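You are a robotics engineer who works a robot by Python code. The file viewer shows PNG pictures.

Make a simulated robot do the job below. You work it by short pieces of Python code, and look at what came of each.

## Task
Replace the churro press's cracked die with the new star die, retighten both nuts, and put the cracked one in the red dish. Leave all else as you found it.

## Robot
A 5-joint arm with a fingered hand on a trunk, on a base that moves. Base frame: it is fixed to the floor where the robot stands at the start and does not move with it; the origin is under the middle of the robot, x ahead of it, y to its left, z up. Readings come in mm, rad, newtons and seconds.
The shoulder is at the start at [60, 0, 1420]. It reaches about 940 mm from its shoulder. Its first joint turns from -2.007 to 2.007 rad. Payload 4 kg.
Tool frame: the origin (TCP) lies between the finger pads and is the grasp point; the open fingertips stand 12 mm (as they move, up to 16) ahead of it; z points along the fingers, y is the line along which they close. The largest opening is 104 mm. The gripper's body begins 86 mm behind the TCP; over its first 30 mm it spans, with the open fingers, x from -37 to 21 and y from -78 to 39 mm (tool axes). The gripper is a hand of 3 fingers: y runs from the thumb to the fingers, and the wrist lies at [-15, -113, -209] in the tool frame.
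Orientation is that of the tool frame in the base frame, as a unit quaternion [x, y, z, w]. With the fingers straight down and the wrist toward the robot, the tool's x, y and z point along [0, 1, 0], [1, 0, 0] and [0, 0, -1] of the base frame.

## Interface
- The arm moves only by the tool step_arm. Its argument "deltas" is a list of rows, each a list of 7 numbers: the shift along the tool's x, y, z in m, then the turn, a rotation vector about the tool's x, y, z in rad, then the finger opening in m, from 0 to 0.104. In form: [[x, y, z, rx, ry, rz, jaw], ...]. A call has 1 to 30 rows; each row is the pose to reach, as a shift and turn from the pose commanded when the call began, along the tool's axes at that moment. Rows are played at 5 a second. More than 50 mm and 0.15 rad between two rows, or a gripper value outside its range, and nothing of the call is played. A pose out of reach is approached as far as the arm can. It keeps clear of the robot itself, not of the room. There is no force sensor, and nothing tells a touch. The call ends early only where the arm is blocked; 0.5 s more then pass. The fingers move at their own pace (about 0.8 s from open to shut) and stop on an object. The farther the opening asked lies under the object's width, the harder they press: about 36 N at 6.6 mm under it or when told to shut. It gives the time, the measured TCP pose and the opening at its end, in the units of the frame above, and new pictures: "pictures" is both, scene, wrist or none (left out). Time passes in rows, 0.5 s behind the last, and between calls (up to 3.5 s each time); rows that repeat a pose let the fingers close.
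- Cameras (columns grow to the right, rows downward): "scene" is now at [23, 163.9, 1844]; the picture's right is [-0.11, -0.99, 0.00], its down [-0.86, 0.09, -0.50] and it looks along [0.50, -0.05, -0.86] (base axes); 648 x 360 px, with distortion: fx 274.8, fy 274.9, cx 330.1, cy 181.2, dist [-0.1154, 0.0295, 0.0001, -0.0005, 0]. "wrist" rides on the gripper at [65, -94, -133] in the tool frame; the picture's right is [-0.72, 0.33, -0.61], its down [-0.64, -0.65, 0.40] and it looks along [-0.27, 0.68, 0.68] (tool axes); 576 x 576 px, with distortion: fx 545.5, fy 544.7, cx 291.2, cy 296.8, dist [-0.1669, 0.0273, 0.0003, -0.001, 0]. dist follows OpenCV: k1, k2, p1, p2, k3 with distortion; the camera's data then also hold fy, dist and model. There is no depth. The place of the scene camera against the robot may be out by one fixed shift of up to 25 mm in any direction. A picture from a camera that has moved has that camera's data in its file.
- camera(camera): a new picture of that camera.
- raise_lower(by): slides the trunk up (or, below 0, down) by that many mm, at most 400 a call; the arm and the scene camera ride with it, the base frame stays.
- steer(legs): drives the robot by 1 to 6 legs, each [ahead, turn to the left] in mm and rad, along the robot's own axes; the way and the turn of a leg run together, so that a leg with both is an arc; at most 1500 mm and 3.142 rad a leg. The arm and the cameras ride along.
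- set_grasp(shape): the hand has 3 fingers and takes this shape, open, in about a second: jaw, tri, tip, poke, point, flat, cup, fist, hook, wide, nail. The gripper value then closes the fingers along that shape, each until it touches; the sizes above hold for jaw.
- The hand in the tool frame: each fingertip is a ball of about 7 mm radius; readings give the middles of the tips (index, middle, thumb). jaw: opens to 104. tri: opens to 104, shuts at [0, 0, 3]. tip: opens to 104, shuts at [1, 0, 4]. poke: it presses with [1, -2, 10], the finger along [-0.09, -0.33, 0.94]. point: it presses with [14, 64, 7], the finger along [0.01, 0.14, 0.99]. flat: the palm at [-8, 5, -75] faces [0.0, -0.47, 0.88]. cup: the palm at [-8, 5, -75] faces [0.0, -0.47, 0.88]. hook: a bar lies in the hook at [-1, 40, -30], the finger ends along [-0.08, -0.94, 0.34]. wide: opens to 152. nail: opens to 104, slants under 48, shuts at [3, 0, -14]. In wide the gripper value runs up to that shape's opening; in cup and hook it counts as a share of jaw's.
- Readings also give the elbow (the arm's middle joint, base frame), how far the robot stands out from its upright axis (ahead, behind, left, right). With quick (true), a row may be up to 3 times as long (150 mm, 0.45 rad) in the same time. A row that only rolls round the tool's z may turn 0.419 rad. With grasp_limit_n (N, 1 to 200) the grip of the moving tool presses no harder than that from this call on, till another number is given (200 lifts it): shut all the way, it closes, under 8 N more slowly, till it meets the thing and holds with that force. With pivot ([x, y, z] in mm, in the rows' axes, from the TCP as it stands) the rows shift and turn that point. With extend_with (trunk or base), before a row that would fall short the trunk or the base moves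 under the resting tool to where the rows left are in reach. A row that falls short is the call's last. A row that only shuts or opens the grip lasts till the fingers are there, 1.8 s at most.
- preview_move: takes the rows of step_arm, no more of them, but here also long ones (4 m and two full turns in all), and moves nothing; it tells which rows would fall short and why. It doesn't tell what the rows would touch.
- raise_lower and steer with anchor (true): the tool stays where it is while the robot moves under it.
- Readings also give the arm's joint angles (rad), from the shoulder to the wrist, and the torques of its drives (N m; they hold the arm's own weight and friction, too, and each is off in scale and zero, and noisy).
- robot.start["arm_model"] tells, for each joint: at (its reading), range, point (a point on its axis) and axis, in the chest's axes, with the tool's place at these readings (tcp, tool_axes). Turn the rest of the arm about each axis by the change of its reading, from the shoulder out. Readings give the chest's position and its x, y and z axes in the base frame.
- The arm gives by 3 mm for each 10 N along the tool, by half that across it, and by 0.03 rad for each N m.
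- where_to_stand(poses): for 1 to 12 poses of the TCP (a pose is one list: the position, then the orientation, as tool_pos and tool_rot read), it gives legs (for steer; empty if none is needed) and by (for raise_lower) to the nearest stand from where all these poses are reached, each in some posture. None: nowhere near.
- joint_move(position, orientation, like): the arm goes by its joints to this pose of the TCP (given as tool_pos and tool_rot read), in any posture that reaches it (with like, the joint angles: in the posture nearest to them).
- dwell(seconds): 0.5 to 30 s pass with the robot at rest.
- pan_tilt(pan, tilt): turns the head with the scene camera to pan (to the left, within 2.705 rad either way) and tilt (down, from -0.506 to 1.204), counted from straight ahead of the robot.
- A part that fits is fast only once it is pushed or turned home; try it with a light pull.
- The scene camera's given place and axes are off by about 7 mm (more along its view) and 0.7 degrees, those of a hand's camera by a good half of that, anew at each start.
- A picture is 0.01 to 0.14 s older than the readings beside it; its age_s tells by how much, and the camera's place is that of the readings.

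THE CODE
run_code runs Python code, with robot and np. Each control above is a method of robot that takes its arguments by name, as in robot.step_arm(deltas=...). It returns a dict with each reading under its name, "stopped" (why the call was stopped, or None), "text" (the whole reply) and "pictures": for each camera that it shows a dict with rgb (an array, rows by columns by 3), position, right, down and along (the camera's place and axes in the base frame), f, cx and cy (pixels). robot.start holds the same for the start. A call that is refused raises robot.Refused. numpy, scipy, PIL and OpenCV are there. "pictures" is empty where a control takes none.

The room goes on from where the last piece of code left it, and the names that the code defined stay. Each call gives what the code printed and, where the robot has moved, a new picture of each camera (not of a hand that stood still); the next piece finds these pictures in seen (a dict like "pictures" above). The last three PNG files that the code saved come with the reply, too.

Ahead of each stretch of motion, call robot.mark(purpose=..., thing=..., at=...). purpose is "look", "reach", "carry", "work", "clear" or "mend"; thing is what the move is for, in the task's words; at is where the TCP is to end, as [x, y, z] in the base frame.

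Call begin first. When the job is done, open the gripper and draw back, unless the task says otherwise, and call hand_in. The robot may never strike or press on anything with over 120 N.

Request:
begin()

```text
The code runs in /workdir/runs/start0.
clock: 0.0
tool_pos: [310.2, -137.7, 955.9]
tool_rot: [0.857, 0.454, 0.135, 0.204]
width: 103.6
shape: jaw
fingertips: [[5.7, 58.4, 2.5], [-11.0, 59.9, 3.6], [-0.4, -58.6, 2.4]]
joint angles: [0.562, 1.689, 0.0, 2.323, 0.0, -2.011, 0.054]
joint torques: [0.8, -12.08, 0.3, 4.83, 0.0, -0.98, 0.2]
elbow: [339.7, -179.0, 1341.7]
trunk travel left (down, up): [-933.0, 57.0]
robot x, y, heading: [-0.8, -1.4, -0.0]
stands out: [426.0, 286.0, 326.0, 326.0]
chest position: [0.3, 0.1, 1419.7]
chest axes: [[1.0, 0.0, 0.0], [0.0, 1.0, 0.0], [0.0, 0.0, 1.0]]
head pan, tilt: [-0.108, 1.044]
at 0 s; pictures: scene, wrist
```

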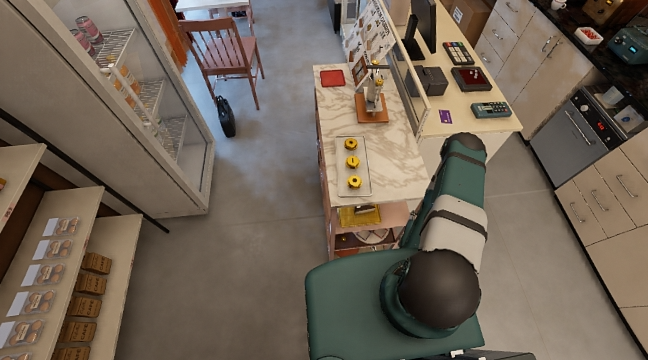

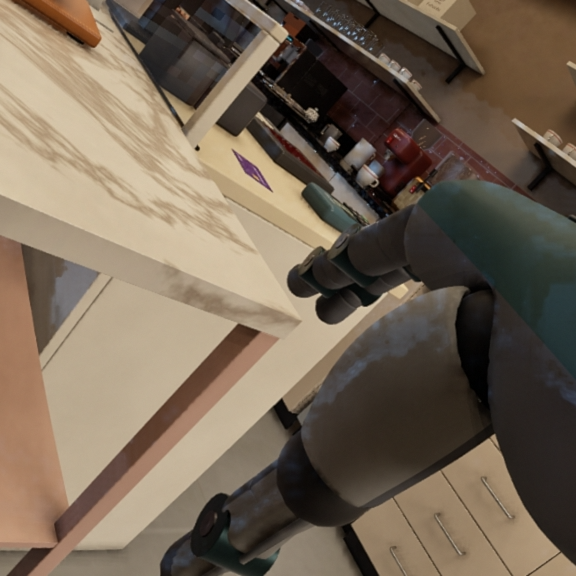

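```python
import cv2, json
from PIL import Image
s=robot.start
print({k:(v if k!='pictures' else None) for k,v in s.items()})
for k,p in s['pictures'].items():
    print(k,{a:(b if a!='rgb' else b.shape) for a,b in p.items()})
im=s['pictures']['scene']['rgb']
c=im[0:260,290:470]
Image.fromarray(cv2.resize(c,None,fx=5,fy=5,interpolation=cv2.INTER_CUBIC)).save('a.png')
```

```text
{'stopped': None, 'text': 'clock: 0.0\ntool_pos: [310.2, -137.7, 955.9]\ntool_rot: [0.857, 0.454, 0.135, 0.204]\nwidth: 103.6\nshape: jaw\nfingertips: [[5.7, 58.4, 2.5], [-11.0, 59.9, 3.6], [-0.4, -58.6, 2.4]]\njoint angles: [0.562, 1.689, 0.0, 2.323, 0.0, -2.011, 0.054]\njoint torques: [0.8, -12.08, 0.3, 4.83, 0.0, -0.98, 0.2]\nelbow: [339.7, -179.0, 1341.7]\ntrunk travel left (down, up): [-933.0, 57.0]\nrobot x, y, heading: [-0.8, -1.4, -0.0]\nstands out: [426.0, 286.0, 326.0, 326.0]\nchest position: [0.3, 0.1, 1419.7]\nchest axes: [[1.0, 0.0, 0.0], [0.0, 1.0, 0.0], [0.0, 0.0, 1.0]]\nhead pan, tilt: [-0.108, 1.044]', 'clock': 0.0, 'tool_pos': [310.2, -137.7, 955.9], 'tool_rot': [0.857, 0.454, 0.135, 0.204], 'width': 103.6, 'shape': 'jaw', 'fingertips': [[5.7, 58.4, 2.5], [-11.0, 59.9, 3.6], [-0.4, -58.6, 2.4]], 'joint angles': [0.562, 1.689, 0.0, 2.323, 0.0, -2.011, 0.054], 'joint torques': [0.8, -12.08, 0.3, 4.83, 0.0, -0.98, 0.2], 'elbow': [339.7, -179.0, 1341.7], 'trunk travel left (down, up)': [-933.0, 57.0], 'robot x, y, heading': [-0.8, -1.4, -0.0], 'stands out': [426.0, 286.0, 326.0, 326.0], 'chest position': [0.3, 0.1, 1419.7], 'chest axes': [[1.0, 0.0, 0.0], [0.0, 1.0, 0.0], [0.0, 0.0, 1.0]], 'head pan, tilt': [-0.108, 1.044], 'pictures': None, 'arm_model': {'at': [0.56252, 1.68896, 0.0, 2.32356, 0.0, -2.0101, 0.05411], 'range': [[-1.95477, 1.95477], [-0.31416, 2.70526], [0.0, 0.0], [0.03491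, 2.56563], [0.0, 0.0], [-2.00713, 2.00713], [-3.00197, 3.00197]], 'point': [[60.0, 0.0, -99.9], [60.0, 0.0, 0.1], [145.5, -53.9, -11.9], [341.3, -177.4, -77.1], [288.2, -144.0, -178.7], [132.2, -45.6, -334.1], [186.0, -79.5, -363.4]], 'axis': [[0.0, 0.0, -1.0], [0.5334, 0.8459, 0.0], [0.0, 0.0, 0.0], [0.5334, 0.8459, 0.0], [0.0, 0.0, 0.0], [0.5334, 0.8459, 0.0], [0.7683, -0.4844, -0.4184]], 'slides': [False, False, False, False, False, False, False], 'tcp': [309.9, -137.5, -463.8], 'tool_axes': [[0.5517, 0.8326, 0.0491], [0.7216, -0.5061, 0.4725], [0.4182, -0.2252, -0.88]]}}
scene {'position': array([  23. ,  163.9, 1844. ]), 'right': array([-0.1073, -0.9942,  0.    ]), 'down': array([-0.8597,  0.0928, -0.5023]), 'along': array([ 0.4994, -0.0539, -0.8647]), 'f': 274.8, 'cx': 330.1, 'cy': 181.2, 'fy': 274.9, 'dist': array([-1.154e-01,  2.950e-02,  1.000e-04, -5.000e-04,  0.000e+00]), 'model': 'radial', 'age_s': 0.118, 'rgb': (360, 648, 3)}
wrist {'position': array([ 222.4,   -5.6, 1028.4]), 'right': array([-0.4177, -0.6259,  0.6586]), 'down': array([-0.6559, -0.294 , -0.6953]), 'along': array([ 0.6288, -0.7224, -0.2876]), 'f': 545.5, 'cx': 291.2, 'cy': 296.8, 'fy': 544.7, 'dist': array([-0.1669,  0.0273,  0.0003, -0.001 ,  0.    ]), 'model': 'radial', 'age_s': 0.098, 'rgb': (576, 576, 3)}
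at 0 s; pictures: a.png
```

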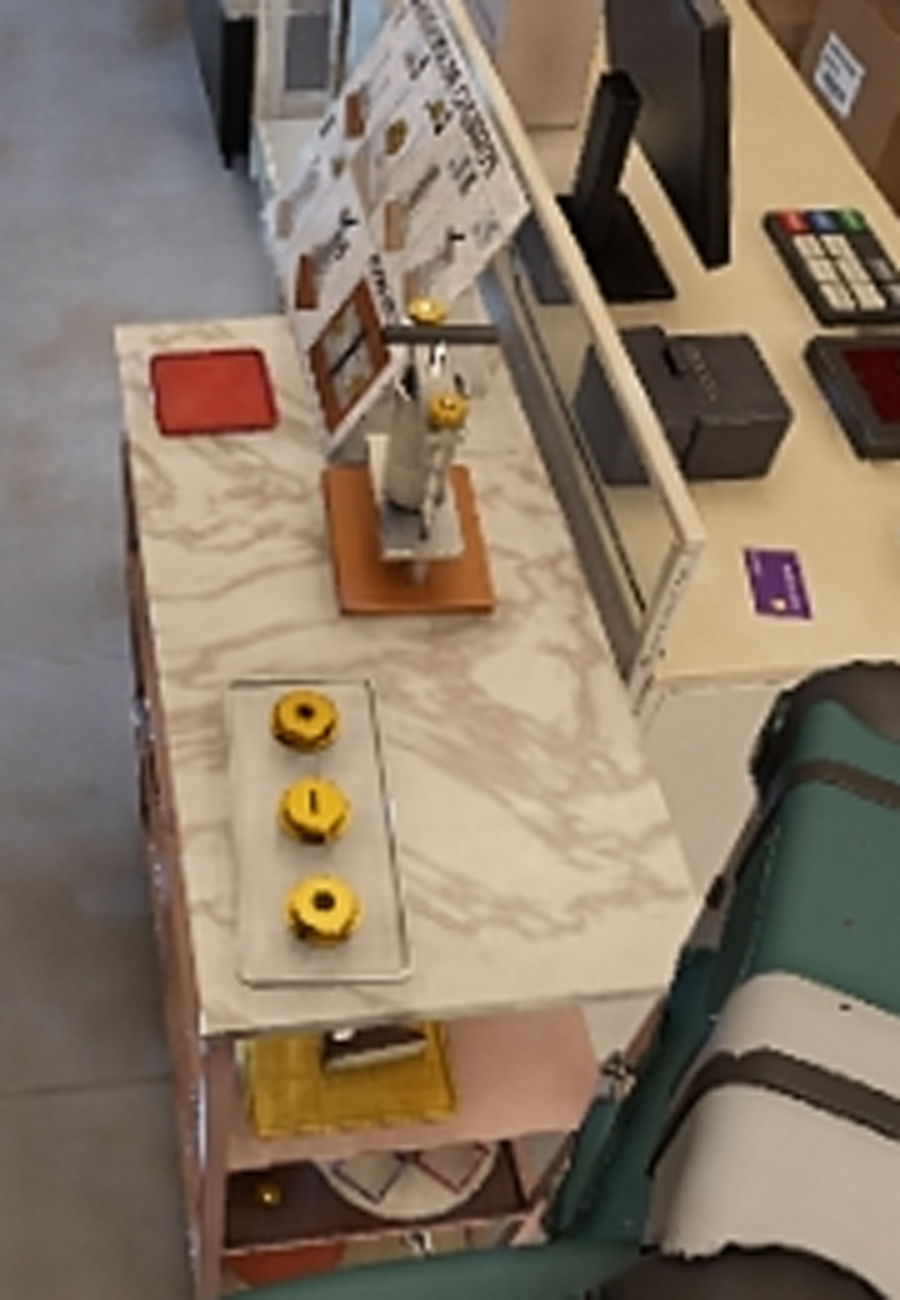

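```python
from scipy.spatial.transform import Rotation as Rot
np.set_printoptions(precision=3,suppress=True,linewidth=150)
def K(p): return np.array([[p['f'],0,p['cx']],[0,p['fy'],p['cy']],[0,0,1.]])
def CR(p): return np.array([p['right'],p['down'],p['along']]).T
def ray(p,uv):
    n=cv2.undistortPointsIter(np.array([[uv]],float),K(p),np.array(p['dist']),None,None,(3,50,1e-9))[0,0]
    d=CR(p)@np.array([n[0],n[1],1.]); return np.array(p['position'],float),d/np.linalg.norm(d)
def onz(p,uv,z):
    o,d=ray(p,uv); return o+d*(z-o[2])/d[2]
def proj(p,X):
    X=np.atleast_2d(np.array(X,float)); c=(X-p['position'])@CR(p)
    uv,_=cv2.projectPoints(c,np.zeros(3),np.zeros(3),K(p),np.array(p['dist'])); return uv[:,0]
def tri(obs):
    A=np.zeros((3,3));b=np.zeros(3);R=[]
    for p,uv in obs:
        o,d=ray(p,uv);M=np.eye(3)-np.outer(d,d);A+=M;b+=M@o;R.append((o,M))
    X=np.linalg.solve(A,b); return X,[round(float(np.linalg.norm(M@(X-o))),1) for o,M in R]
def crop(p,x0,y0,x1,y1,s,name,grid=0):
    im=p['rgb'] if isinstance(p,dict) else p
    c=cv2.resize(np.ascontiguousarray(im[y0:y1,x0:x1]),None,fx=s,fy=s,interpolation=cv2.INTER_CUBIC)
    if grid:
        for x in range((x0//grid+1)*grid,x1,grid):
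            X=int((x-x0+.5)*s); cv2.line(c,(X,0),(X,8),(0,255,255),1); cv2.putText(c,str(x),(X-12,20),0,.4,(0,255,255),1)
        for y in range((y0//grid+1)*grid,y1,grid):
            Y=int((y-y0+.5)*s); cv2.line(c,(0,Y),(8,Y),(0,255,255),1); cv2.putText(c,str(y),(10,Y+4),0,.4,(0,255,255),1)
    Image.fromarray(c).save(name)
S0=s['pictures']['scene'];W0=s['pictures']['wrist']
def z5(x,y): return (290+(x+.5)/5-.5,(y+.5)/5-.5)
print(tri([(S0,z5(495,607)),(W0,(97,45))]))
print(tri([(S0,z5(640,700)),(W0,(190,146))]))
print(tri([(S0,z5(700,535)),(W0,(285,33))]))
for z in (850,900,930):
  print(z)
  for n,uv in dict(nl=(203,1030),fl=(116,326),nr=(668,990),d1=(305,715),d2=(313,805),d3=(322,905),dish=(213,390),b1=(340,612),b2=(495,610),b3=(324,470),b4=(468,466)).items():
    print(n,onz(S0,z5(*uv),z))
  print(onz(W0,(300,321),z))
```

```text
(array([ 840.381, -192.767,  919.686]), [2.7, 2.7])
(array([ 733.83 , -302.133,  904.863]), [1.8, 1.8])
(array([ 776.037, -325.238, 1060.186]), [4.7, 4.7])
850
nl [485.375 113.593 850.   ]
fl [1371.188  117.53   850.   ]
nr [ 478.891 -269.13   850.   ]
d1 [789.766 -13.095 850.   ]
d2 [690.405  -5.507 850.   ]
d3 [589.216   2.004 850.   ]
dish [1247.261   20.093  850.   ]
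b1 [910.689 -65.207 850.   ]
b2 [ 898.65  -215.823  850.   ]
b3 [1108.557  -80.806  850.   ]
b4 [1100.623 -232.916  850.   ]
[ 565.967 -437.628  850.   ]
900
nl [462.117 116.123 900.   ]
fl [1303.372  119.862  900.   ]
nr [ 455.959 -247.348  900.   ]
d1 [751.196  -4.192 900.   ]
d2 [656.833   3.015 900.   ]
d3 [560.735  10.148 900.   ]
dish [1185.679   27.327  900.   ]
b1 [866.037 -53.683 900.   ]
b2 [ 854.604 -196.723  900.   ]
b3 [1053.951  -68.496  900.   ]
b4 [1046.417 -212.956  900.   ]
[ 469.676 -316.544  900.   ]
930
nl [448.162 117.641 930.   ]
fl [1262.682  121.262  930.   ]
nr [ 442.2   -234.279  930.   ]
d1 [728.054   1.15  930.   ]
d2 [636.69    8.128 930.   ]
d3 [543.646  15.034 930.   ]
dish [1148.729   31.667  930.   ]
b1 [839.245 -46.768 930.   ]
b2 [ 828.175 -185.262  930.   ]
b3 [1021.188  -61.111  930.   ]
b4 [1013.893 -200.979  930.   ]
[ 411.901 -243.894  930.   ]
at 0 s; pictures: none, as the robot has not moved
```

```python
for n,uv in dict(fr1=(208,213),fr2=(214,150),fr3=(160,218),bag1=(230,137),bag2=(236,125),bag3=(220,100),ch1=(258,110),ch2=(213,108),ch3=(264,80),sh1=(168,232),sh2=(140,216),sh3=(113,358),tl=(330,260),tl2=(316,140)).items():
    print(n,onz(S0,uv,0))
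crop(S0,0,0,648,360,2,'a.png',grid=40)
print(robot.where_to_stand(poses=[[950,-135,1150,0.7071,0.7071,0,0]]))
```

```text
fr1 [913.645 980.744   0.   ]
fr2 [1498.894  997.345    0.   ]
fr3 [ 907.482 1352.665    0.   ]
bag1 [1625.379  869.833   -0.   ]
bag2 [1759.414  827.027    0.   ]
bag3 [2107.282 1012.054    0.   ]
ch1 [1921.315  633.464    0.   ]
ch2 [2006.594 1068.235   -0.   ]
ch3 [2341.238  588.517    0.   ]
sh1 [ 789.332 1268.72     0.   ]
sh2 [ 938.864 1519.805    0.   ]
sh3 [  -6.613 1494.659    0.   ]
tl [480.641 115.111   0.   ]
tl2 [1504.692  124.876    0.   ]
{'stopped': None, 'text': 'legs: None\nby: None', 'legs': None, 'by': None, 'pictures': {}}
at 0 s; pictures: scene, wrist, a.png
```

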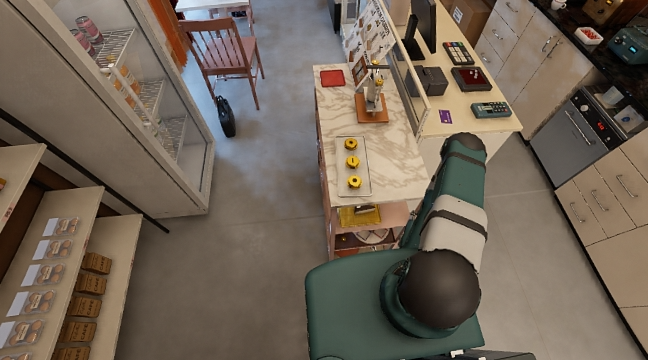

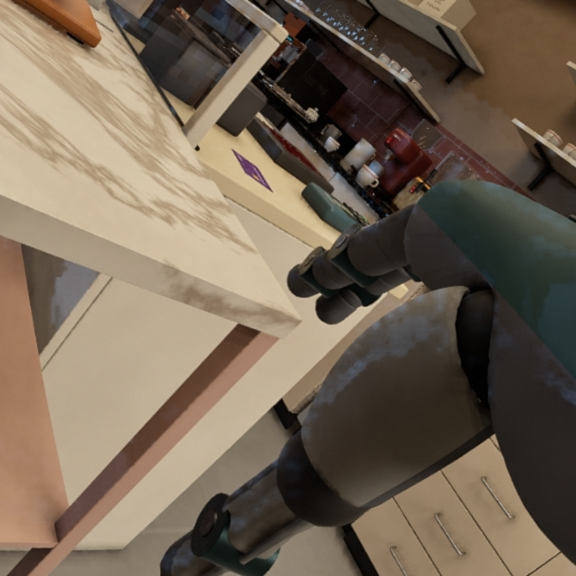

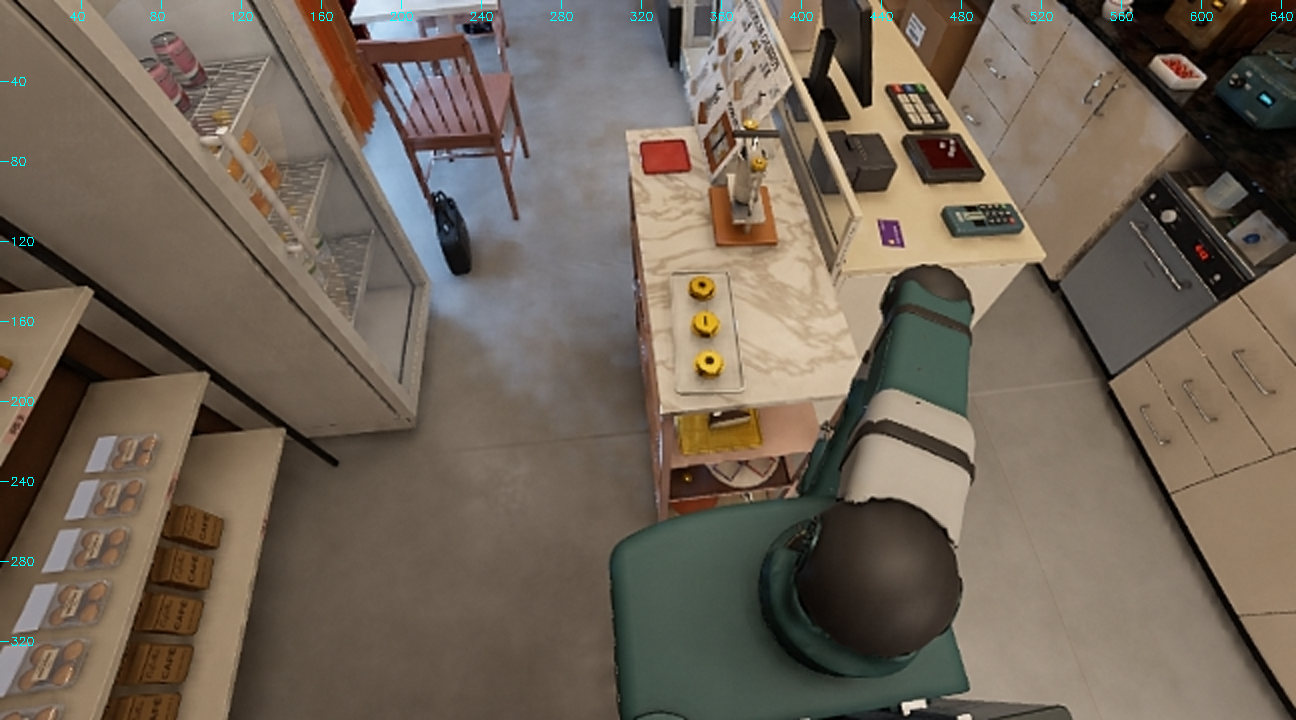

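```python
from scipy.optimize import minimize, differential_evolution, least_squares
def simlegs(legs,st=(0,0,0),n=15):
    x,y,h=st;P=[]
    for d,a in legs:
        for i in range(n):
            x+=d/n*np.cos(h+a/n/2);y+=d/n*np.sin(h+a/n/2);h+=a/n;P.append((x,y,h))
    return np.array(P)
def edge(poly,n):
    return np.concatenate([np.linspace(poly[i],poly[i+1],n) for i in range(len(poly)-1)])
OBS=np.concatenate([edge([(460,-315),(460,120),(1305,120)],50),edge([(905,1300),(905,960),(1500,960)],40),edge([(-300,1150),(800,1150)],30)])
def clear(P,f=300,b=286,w=326):
    d=OBS[None]-P[:,None,:2];c,s_=np.cos(P[:,2])[:,None],np.sin(P[:,2])[:,None]
    u=d[...,0]*c+d[...,1]*s_;v=-d[...,0]*s_+d[...,1]*c
    du=np.maximum(u-f,-b-u);dv=np.abs(v)-w
    return (np.hypot(np.maximum(du,0),np.maximum(dv,0))+np.minimum(np.maximum(du,dv),0)).min(1)
for goal in [(930,500,-np.pi/2),(850,500,-np.pi/2),(780,500,-np.pi/2),(700,520,-1.2)]:
    def cost(v):
        legs=v.reshape(-1,2)*[1000,1];P=simlegs(legs);e=P[-1]-goal
        return -min(clear(P).min(),60)+np.hypot(e[0],e[1])+300*abs(e[2])+0.01*np.abs(legs[:,0]).sum()+3*np.abs(legs[:,1]).sum()
    r=differential_evolution(cost,[(-.1,.3),(0.3,1.8),(0,.9),(-1.5,.5),(0,.9),(-2,0),(0,.5),(-2,0)],seed=1,maxiter=150,popsize=12,tol=1e-4)
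    legs=r.x.reshape(-1,2)*[1000,1];P=simlegs(legs);print(goal,legs.tolist(),P[-1],clear(P).min())
```

```text
(930, 500, -1.5707963267948966) [[32.07272901045037, 1.256290091446144], [675.1692668105875, -0.8335176906611991], [425.3863896159261, -0.5820617842991629], [87.06423796438976, -1.4115066961752745]] [930.003 500.001  -1.571] -8.837625391899394
(850, 500, -1.5707963267948966) [[-31.011209920856867, 1.0227466535612215], [431.7987779246077, -0.043946701849632654], [663.4689420878814, -1.2051302693150594], [108.01723632308045, -1.3444660736058127]] [850.    500.     -1.571] -2.039894103879192
(780, 500, -1.5707963267948966) [[-0.505674700629663, 1.20449203722074], [295.93984345792717, -0.020518969146695376], [718.9703828437666, -1.3271566436794728], [154.7570244240713, -1.4300409461821224]] [780.444 499.448  -1.573] 9.439066740702327
(700, 520, -1.2) [[-54.95900394842905, 1.0427563260623594], [714.5033919040037, -0.04492789632155274], [278.51688752366545, -1.4235112237895413], [189.7224614568964, -0.7835535235969316]] [700.    520.     -1.209] 7.542709544719628
at 0 s; pictures: none, as the robot has not moved
```

```python
legs=[[0,1.3],[250,0],[584,-1.3],[130,0]]
P=simlegs(legs);print(P[-1],clear(P).min())
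robot.mark(purpose="reach",thing="churro press",at=[940,432,956])
r=robot.steer(legs=legs);print(r['text'])
S1=r['pictures']['scene']
robot.mark(purpose="look",thing="churro press",at=r['tool_pos'])
r=robot.pan_tilt(pan=-0.95,tilt=0.8);print(r['text'])
S2=r['pictures']['scene']
crop(S1,0,0,648,360,2,'a.png',grid=40)
crop(S2,0,0,648,360,2,'b.png',grid=40)
```

```text
[629.87  570.055   0.   ] 17.502753921498826
clock: 9.7
tool_pos: [952.5, 419.7, 956.3]
tool_rot: [0.862, 0.443, 0.133, 0.205]
width: 103.6
shape: jaw
fingertips: [[5.7, 58.4, 2.5], [-11.0, 59.9, 3.6], [-0.4, -58.6, 2.4]]
joint angles: [0.562, 1.689, 0.0, 2.323, 0.0, -2.011, 0.054]
joint torques: [0.66, -12.02, 0.24, 4.8, -0.02, -1.04, 0.22]
elbow: [982.4, 377.5, 1342.8]
trunk travel left (down, up): [-933.0, 57.0]
robot x, y, heading: [644.4, 562.0, -0.022]
stands out: [425.0, 286.0, 326.0, 326.0]
chest position: [645.7, 561.8, 1419.7]
chest axes: [[0.9997, -0.023, 0.0004], [0.023, 0.9997, -0.0001], [-0.0004, 0.0001, 1.0]]
head pan, tilt: [-0.108, 1.045]
cut short: leg 3
clock: 11.3
tool_pos: [952.9, 419.5, 956.1]
tool_rot: [0.862, 0.443, 0.133, 0.205]
width: 103.6
shape: jaw
fingertips: [[5.7, 58.4, 2.5], [-11.0, 59.9, 3.6], [-0.4, -58.6, 2.4]]
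joint angles: [0.562, 1.689, 0.0, 2.323, 0.0, -2.011, 0.054]
joint torques: [0.75, -12.09, 0.18, 4.8, -0.03, -0.98, 0.21]
elbow: [982.4, 377.5, 1342.8]
trunk travel left (down, up): [-933.0, 57.0]
robot x, y, heading: [644.4, 562.0, -0.022]
stands out: [426.0, 286.0, 326.0, 326.0]
chest position: [644.0, 564.1, 1420.0]
chest axes: [[0.9997, -0.0235, 0.0], [0.0235, 0.9997, 0.0], [0.0, 0.0, 1.0]]
head pan, tilt: [-0.949, 0.799]
at 11 s; pictures: scene, wrist, a.png, b.png
```

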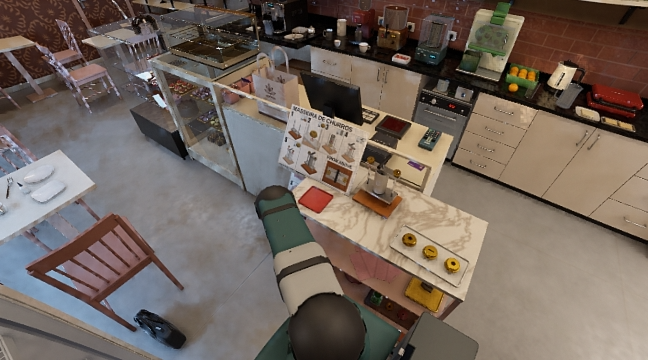

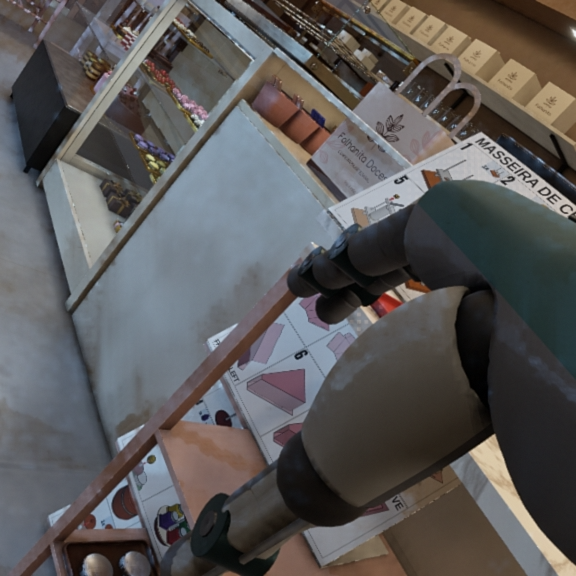

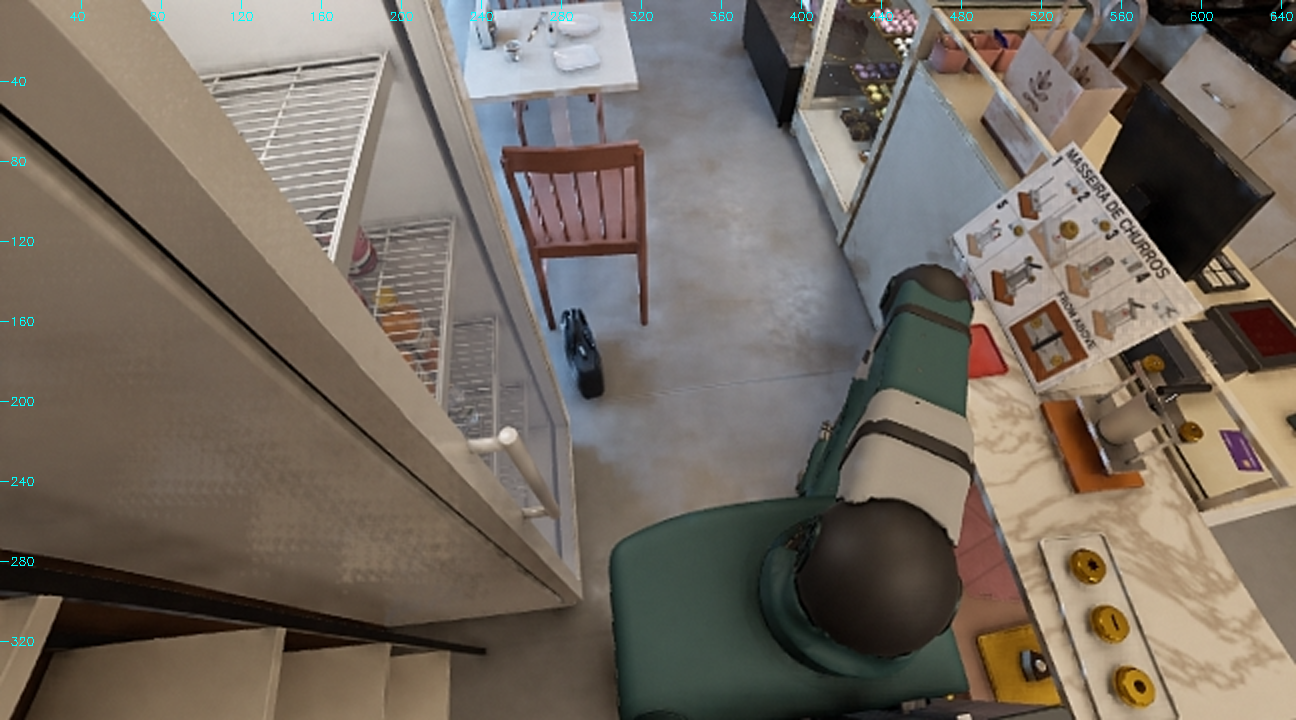

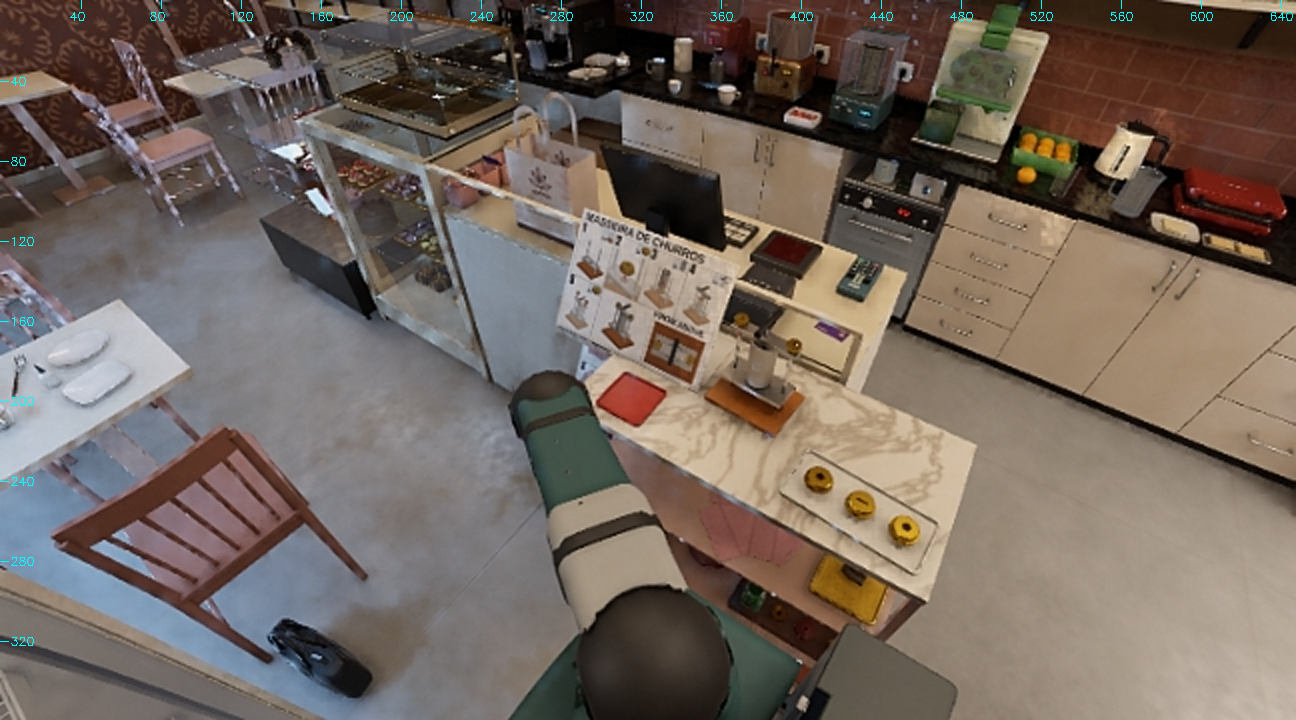

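```python
crop(S1,470,65,620,255,6,'a.png',grid=20)
crop(S2,270,95,420,225,7,'b.png',grid=20)
print(onz(S1,(290,300),0),onz(S1,(285,207),0))
print(tri([(S0,(108,70)),(S1,(254,218))]))
print(tri([(S0,z5(447,408)),(S1,(595,216)),(S2,(397,172.5))]))
print(tri([(S0,z5(426,310)),(S1,(576,181.5)),(S2,(370.5,159.5))]))
print(tri([(S0,z5(305,715)),(S1,(544,283)),(S2,(409,239))]))
print(tri([(S0,z5(203,1030)),(S2,(464,300))]))
```

```text
[907.026 951.23    0.   ] [1559.961  946.011    0.   ]
(array([ 930.826,  878.865, 1250.48 ]), [10.8, 10.8])
(array([ 858.354, -117.278, 1134.647]), [0.2, 4.6, 4.8])
(array([ 979.33 , -124.953, 1135.755]), [0.1, 4.3, 4.2])
(array([713.267,   4.223, 949.997]), [0.7, 5.1, 5.6])
(array([452.312, 114.182, 927.977]), [4.4, 4.4])
at 11 s; pictures: a.png, b.png
```

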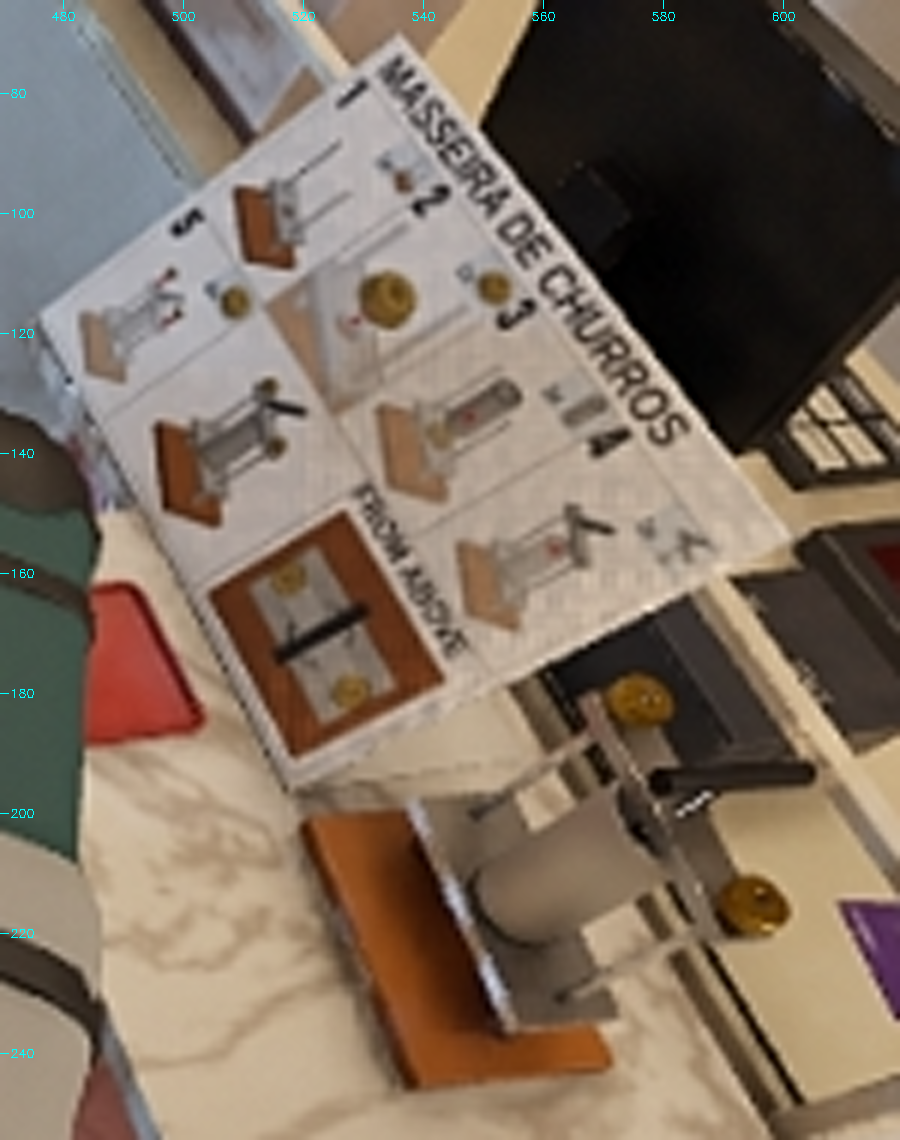

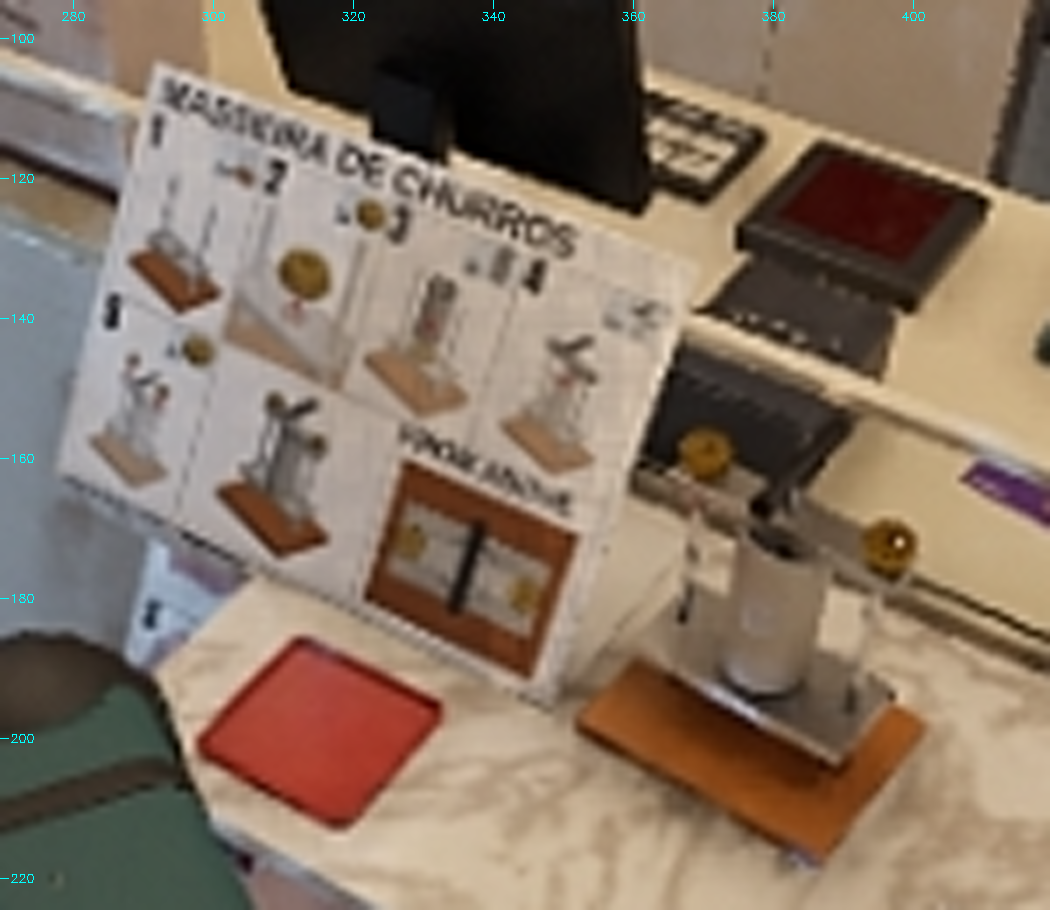

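```python
robot.mark(purpose="look",thing="room for the base beside the fridge",at=r['tool_pos'])
r=robot.pan_tilt(pan=1.7,tilt=1.2);print(r['text'],r['stopped'])
S3=r['pictures']['scene']
print({a:b for a,b in S3.items() if a!='rgb'})
im=cv2.resize(S3['rgb'],None,fx=2,fy=2,interpolation=cv2.INTER_CUBIC)
bx,by,bh=r['robot x, y, heading']
for z,col in ((0,(255,0,0)),(250,(0,255,0))):
    pts=edge([(286,326),(-286,326),(-286,-326),(286,-326),(286,326)],12)
    W=np.c_[bx+pts[:,0]*np.cos(bh)-pts[:,1]*np.sin(bh),by+pts[:,0]*np.sin(bh)+pts[:,1]*np.cos(bh),np.full(len(pts),z)]
    for u in proj(S3,W): cv2.circle(im,(int(u[0]*2),int(u[1]*2)),1,col,-1)
Image.fromarray(im).save('a.png')
```

```text
clock: 14.1
tool_pos: [952.9, 419.5, 956.1]
tool_rot: [0.862, 0.443, 0.133, 0.205]
width: 103.6
shape: jaw
fingertips: [[5.7, 58.4, 2.5], [-11.0, 59.9, 3.6], [-0.4, -58.6, 2.4]]
joint angles: [0.562, 1.689, 0.0, 2.323, 0.0, -2.011, 0.054]
joint torques: [0.77, -11.98, 0.25, 4.76, -0.02, -0.98, 0.22]
elbow: [982.4, 377.5, 1342.8]
trunk travel left (down, up): [-933.0, 57.0]
robot x, y, heading: [644.4, 562.0, -0.022]
stands out: [426.0, 286.0, 326.0, 326.0]
chest position: [644.0, 564.1, 1420.0]
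chest axes: [[0.9997, -0.0235, 0.0], [0.0235, 0.9997, 0.0], [0.0, 0.0, 1.0]]
head pan, tilt: [1.702, 1.199] None
{'position': array([ 582.8,  805.2, 1832.3]), 'right': array([0.994, 0.107, 0.   ]), 'down': array([ 0.1  , -0.926, -0.364]), 'along': array([-0.039,  0.362, -0.931]), 'f': 274.8, 'cx': 330.1, 'cy': 181.2, 'fy': 274.9, 'dist': array([-0.115,  0.029,  0.   , -0.001,  0.   ]), 'model': 'radial', 'age_s': 0.1}
at 14 s; pictures: scene, wrist, a.png
```

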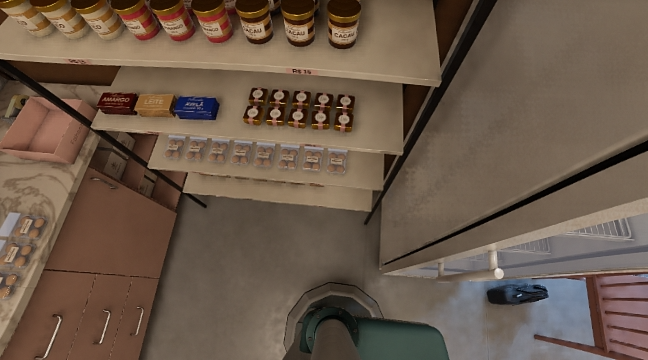

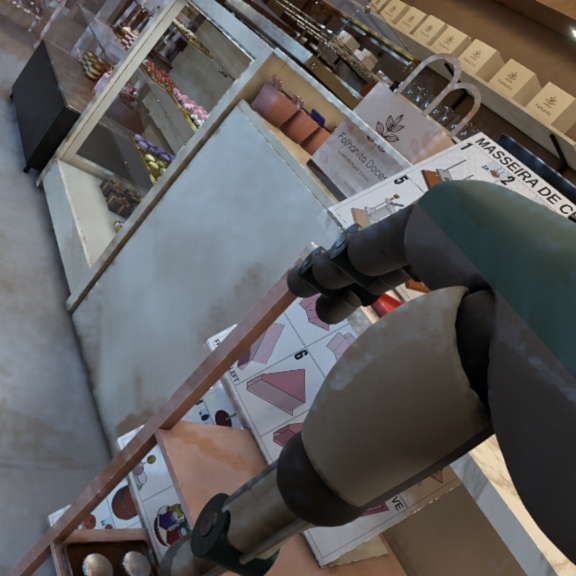

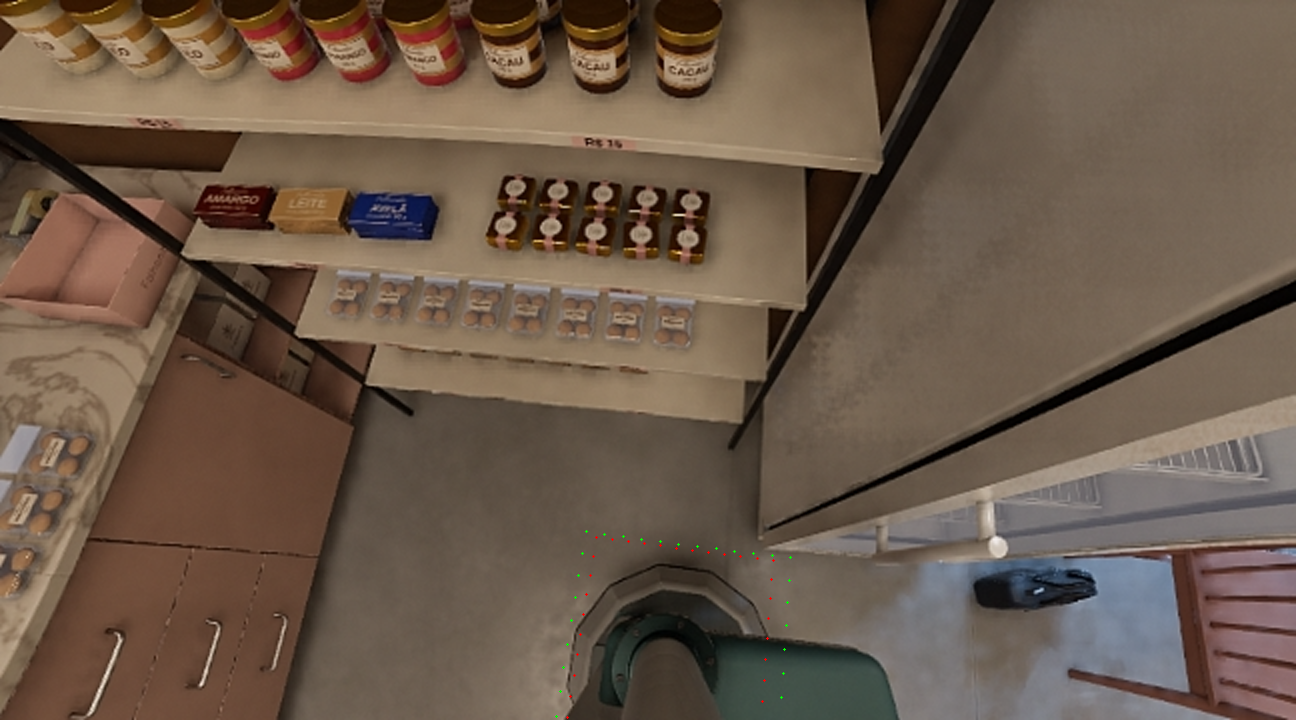

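```python
AM=robot.start['arm_model']
Q0=np.array(AM['at']);PT=np.array(AM['point']);AX=np.array(AM['axis']);JI=[0,1,3,5,6]
def ortho(M):
    u,_,vt=np.linalg.svd(M);return u@vt
T0p=np.array(AM['tcp']);T0R=ortho(np.array(AM['tool_axes']).T)
RNG=np.array(AM['range'])[JI]
def fk(q5,full=False):
    R=np.eye(3);t=np.zeros(3);pts=[]
    for k,j in enumerate(JI):
        a=AX[j]/np.linalg.norm(AX[j]);pts.append(R@PT[j]+t)
        Rj=Rot.from_rotvec(a*(q5[k]-Q0[j])).as_matrix()
        t=t+R@(PT[j]-Rj@PT[j]);R=R@Rj
    return (R@T0p+t,R@T0R,pts) if full else (R@T0p+t,R@T0R)
A_T=T0R.T@AX[6];A_T/=np.linalg.norm(A_T);W_T=T0R.T@(PT[5]-T0p)
print(A_T,W_T)
ST={}
def upd(r):
    ST['r']=r;ST['p']=np.array(r['tool_pos']);ST['R']=Rot.from_quat(r['tool_rot']).as_matrix()
    ST['cp']=np.array(r['chest position']);ST['cR']=ortho(np.array(r['chest axes']).T);ST['q']=np.array(r['joint angles'])[JI]
def fkw(q):
    p,R=fk(q);return ST['cp']+ST['cR']@p,ST['cR']@R
def ikw(p,R,q0=None):
    def f(q):
        pp,RR=fkw(q);return np.r_[pp-p,200*Rot.from_matrix(RR@R.T).as_rotvec()]
    s_=least_squares(f,ST['q'] if q0 is None else q0);return s_.x,np.linalg.norm(s_.fun)
upd(r)
print(fkw(ST['q'])[0],ST['p'])
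def z6(x,y): return (470+(x+.5)/6-.5,65+(y+.5)/6-.5)
def z7(x,y): return (270+(x+.5)/7-.5,95+(y+.5)/7-.5)
print('poster BR',tri([(S0,z5(330,455)),(S1,z6(293,790)),(S2,z7(548,705))]))
print('poster TR',tri([(S0,z5(528,205)),(S1,z6(792,535)),(S2,z7(700,268))]))
print('poster BL',tri([(S0,z5(262,215)),(S1,z6(40,320)),(S2,z7(55,472))]))
print('board',tri([(S0,z5(340,610)),(S1,z6(410,1083)),(S2,z7(820,860))]),tri([(S0,z5(324,470)),(S1,z6(305,818)),(S2,z7(580,718))]),tri([(S0,z5(495,607)),(S1,z6(608,1058)),(S2,z7(925,720))]))
print('T',tri([(S0,z5(382,335)),(S1,z6(660,780)),(S2,z7(762,508))]),tri([(S0,z5(497,335)),(S1,z6(812,772))]))
print('dish',tri([(S0,z5(213,390)),(S2,z7(320,730))]))
```

```text
[0.    0.602 0.799] [ -15.156 -113.456 -209.148]
[950.917 419.307 956.34 ] [952.9 419.5 956.1]
poster BR (array([1039.45 ,  -69.576,  931.685]), [0.2, 5.1, 5.0])
poster TR (array([1039.231, -216.344, 1190.085]), [0.1, 2.5, 2.5])
poster BL (array([1453.351,  -60.08 ,  930.044]), [3.4, 5.0, 7.2])
board (array([837.597, -47.793, 937.811]), [3.0, 2.7, 5.7]) (array([1013.319,  -60.943,  940.398]), [3.0, 3.3, 6.3]) (array([ 830.536, -187.352,  936.425]), [4.4, 1.8, 6.0])
T (array([ 922.27 ,  -76.434, 1160.14 ]), [3.0, 2.0, 4.6]) (array([ 911.831, -165.46 , 1160.04 ]), [0.7, 0.7])
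dish (array([1152.958,   29.625,  929.428]), [2.8, 2.8])
at 14 s; pictures: none, as the robot has not moved
```

```python
def ease(n):
    t=np.arange(1,n+1)/n;return 0.5*(t*t*(3-2*t))+0.5*t
def rows_from(poses,jaws,ref):
    p0,R0=ref;rows=[]
    for (p,R),j in zip(poses,jaws):
        rows.append([*(R0.T@(p-p0)/1000),*Rot.from_matrix(R0.T@R).as_rotvec(),float(j)/1000])
    return [[float(x) for x in w] for w in rows]
def Rdown(az):
    y=np.array([np.cos(az),np.sin(az),0]);z=np.array([0,0,-1.]);return np.array([np.cross(y,z),y,z]).T
def shoulder(): return ST['cp']+ST['cR']@np.array([60,0,0.])
def offplane(p,R):
    w=p+R@W_T-shoulder();n=np.array([-w[1],w[0],0]);n/=np.linalg.norm(n);return float(n@(R@A_T))
from scipy.optimize import brentq
def down_at(p):
    d=p-shoulder();a0=np.arctan2(d[1],d[0])
    return Rdown(brentq(lambda a:offplane(p,Rdown(a)),a0-.4,a0+.4))
az=ST['r']['robot x, y, heading'][2]-0.14
pr=shoulder()+370*np.array([np.cos(az),np.sin(az),0]);pr[2]=1215
qr,e=ikw(pr,down_at(pr));print(pr,qr,e)
poses=[fkw(ST['q']+(qr-ST['q'])*t) for t in ease(10)]
print(np.array([p for p,_ in poses]))
rows=rows_from(poses,[70]*10,fkw(ST['q']))
print(robot.preview_move(deltas=rows)['text'])
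st=r['robot x, y, heading'];goal=np.array([960,460,-1.641])
f=lambda v:(simlegs([[v[0],v[1]],[v[2],0],[0,v[3]]],st)[-1]-goal)
sol=least_squares(lambda v:f([60,*v]),[-.3,270,-1.3]).x
legs=[[60,sol[0]],[sol[1],0],[0,sol[2]]];print(legs)
```

```text
[1069.139  503.012 1215.   ] [ 0.179  0.195  2.606 -0.305  0.   ] 0.024753202534866025
[[ 973.165  413.436  963.785]
 [1001.689  408.621  977.585]
 [1032.076  407.691  999.03 ]
 [1059.714  412.5   1027.998]
 [1080.618  423.395 1062.755]
 [1092.332  439.173 1100.309]
 [1094.519  457.53  1137.153]
 [1088.989  475.779 1170.039]
 [1079.15   491.524 1196.512]
 [1069.137  503.005 1215.   ]]
would fall short: row 9, 10 (row 9: joint 3 at its end (1 is at the shoulder); short by 28.0 mm and 0.052 rad; the last pose is in reach with the trunk moved by -100.0 mm; with extend_with the robot looks for a place from which the rows are in reach)
fingertips at the last pose, as now bent (base frame): [[1129.0, 496.0, 1211.0], [1127.0, 479.0, 1210.0], [1013.0, 514.0, 1212.0]]
[[60, np.float64(-0.31923223673894385)], [np.float64(272.55040495747164), 0], [0, np.float64(-1.299767763261058)]]
at 14 s; pictures: scene, wrist
```

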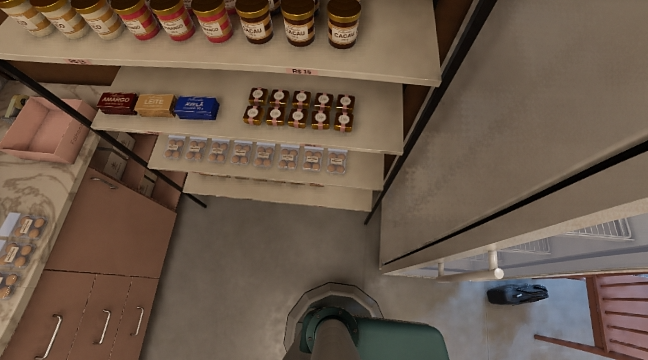

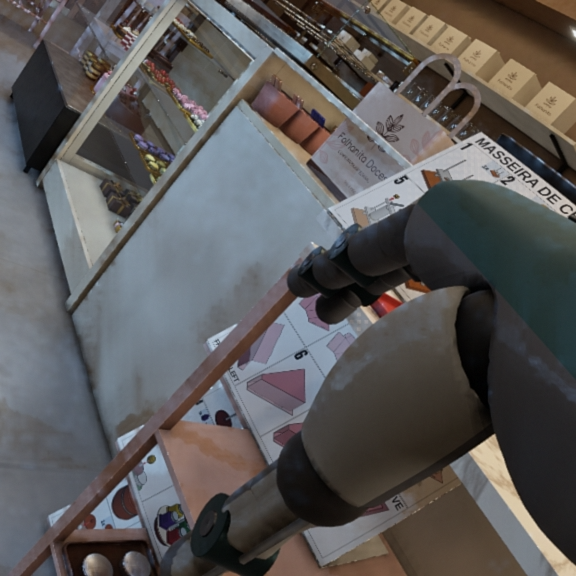

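```python
pr=shoulder()+405*np.array([np.cos(az),np.sin(az),0]);pr[2]=1220
qr,e=ikw(pr,down_at(pr));print(pr,qr,e)
poses=[fkw(ST['q']+(qr-ST['q'])*t) for t in ease(11)]
rows=rows_from(poses,np.linspace(100,60,11),fkw(ST['q']))
pv=robot.preview_move(deltas=rows)['text'];print(pv)
if 'fall short: row' not in pv:
    robot.mark(purpose="reach",thing="churro press",at=[float(x) for x in pr])
    r=robot.step_arm(deltas=rows);print(r['text'],r['stopped'])
    r=robot.pan_tilt(pan=-0.3,tilt=0.95)
    robot.mark(purpose="reach",thing="churro press",at=[872,5,1220])
    r=robot.steer(legs=[[float(a),float(b)] for a,b in legs]);print(r['text'],r['stopped']);upd(r)
```

```text
[1103.681  497.367 1220.   ] [ 0.176  0.242  2.496 -0.242  0.   ] 0.023795921979841195
every row is in reach
fingertips at the last pose, as now bent (base frame): [[1164.0, 491.0, 1216.0], [1161.0, 474.0, 1215.0], [1048.0, 508.0, 1217.0]]
clock: 16.7
tool_pos: [1104.8, 496.6, 1221.2]
tool_rot: [0.774, 0.633, 0.001, 0.0]
width: 61.0
shape: jaw
fingertips: [[6.3, 39.8, 4.0], [-11.0, 37.1, 3.3], [-0.2, -37.4, 2.5]]
joint angles: [0.176, 0.236, 0.0, 2.501, 0.0, -0.244, 0.0]
joint torques: [0.44, -9.77, 0.2, -4.31, -0.02, -0.6, 0.23]
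elbow: [820.4, 539.6, 1744.2]
joints allow a turn about the tool's z of: [0.0, 0.0]
trunk travel left (down, up): [-933.0, 57.0]
robot x, y, heading: [644.4, 562.0, -0.022]
stands out: [527.0, 286.0, 326.0, 326.0]
chest position: [644.0, 564.2, 1420.0]
chest axes: [[0.9997, -0.0235, 0.0], [0.0235, 0.9997, -0.0001], [0.0, 0.0001, 1.0]]
head pan, tilt: [1.702, 1.199] None
clock: 25.1
tool_pos: [873.5, 6.1, 1219.9]
tool_rot: [0.992, -0.123, 0.0, 0.0]
width: 60.0
shape: jaw
fingertips: [[4.3, 37.1, 4.8], [-11.0, 37.1, 3.3], [-0.4, -37.7, 2.7]]
joint angles: [0.175, 0.239, 0.0, 2.501, 0.0, -0.244, 0.002]
joint torques: [1.0, -10.09, 0.32, -4.11, -0.03, -0.72, 0.14]
elbow: [930.4, 291.6, 1740.4]
trunk travel left (down, up): [-933.0, 57.0]
robot x, y, heading: [961.5, 457.9, -1.645]
stands out: [527.0, 286.0, 326.0, 326.0]
chest position: [960.6, 460.2, 1418.7]
chest axes: [[-0.0718, -0.9974, 0.0], [0.9974, -0.0718, -0.0002], [0.0002, 0.0, 1.0]]
head pan, tilt: [-0.3, 0.948] None
at 25 s; pictures: scene, wrist
```

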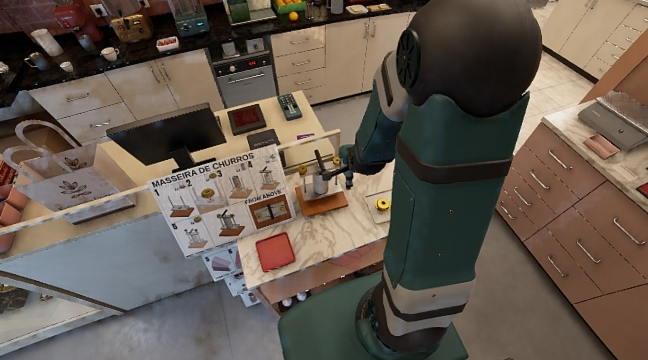

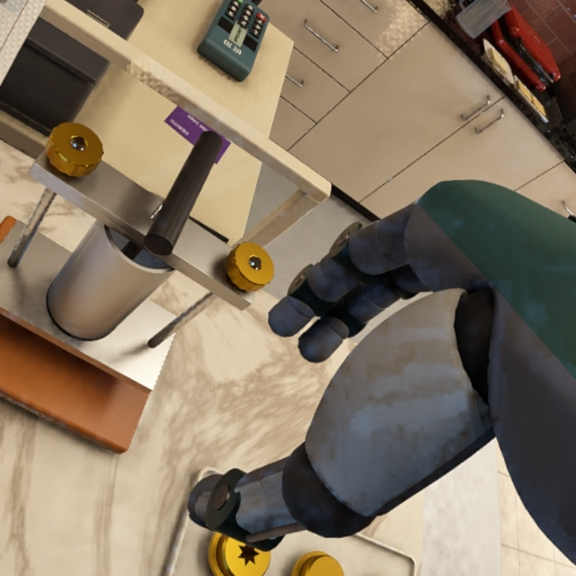

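```python
S4=seen['scene'];W4=seen['wrist']
crop(W4,0,100,300,470,3.5,'a.png',grid=20)
crop(S4,140,135,400,290,5,'b.png',grid=20)
crop(W4,180,460,420,576,5,'c.png',grid=20)
```

```text
at 25 s; pictures: a.png, b.png, c.png
```

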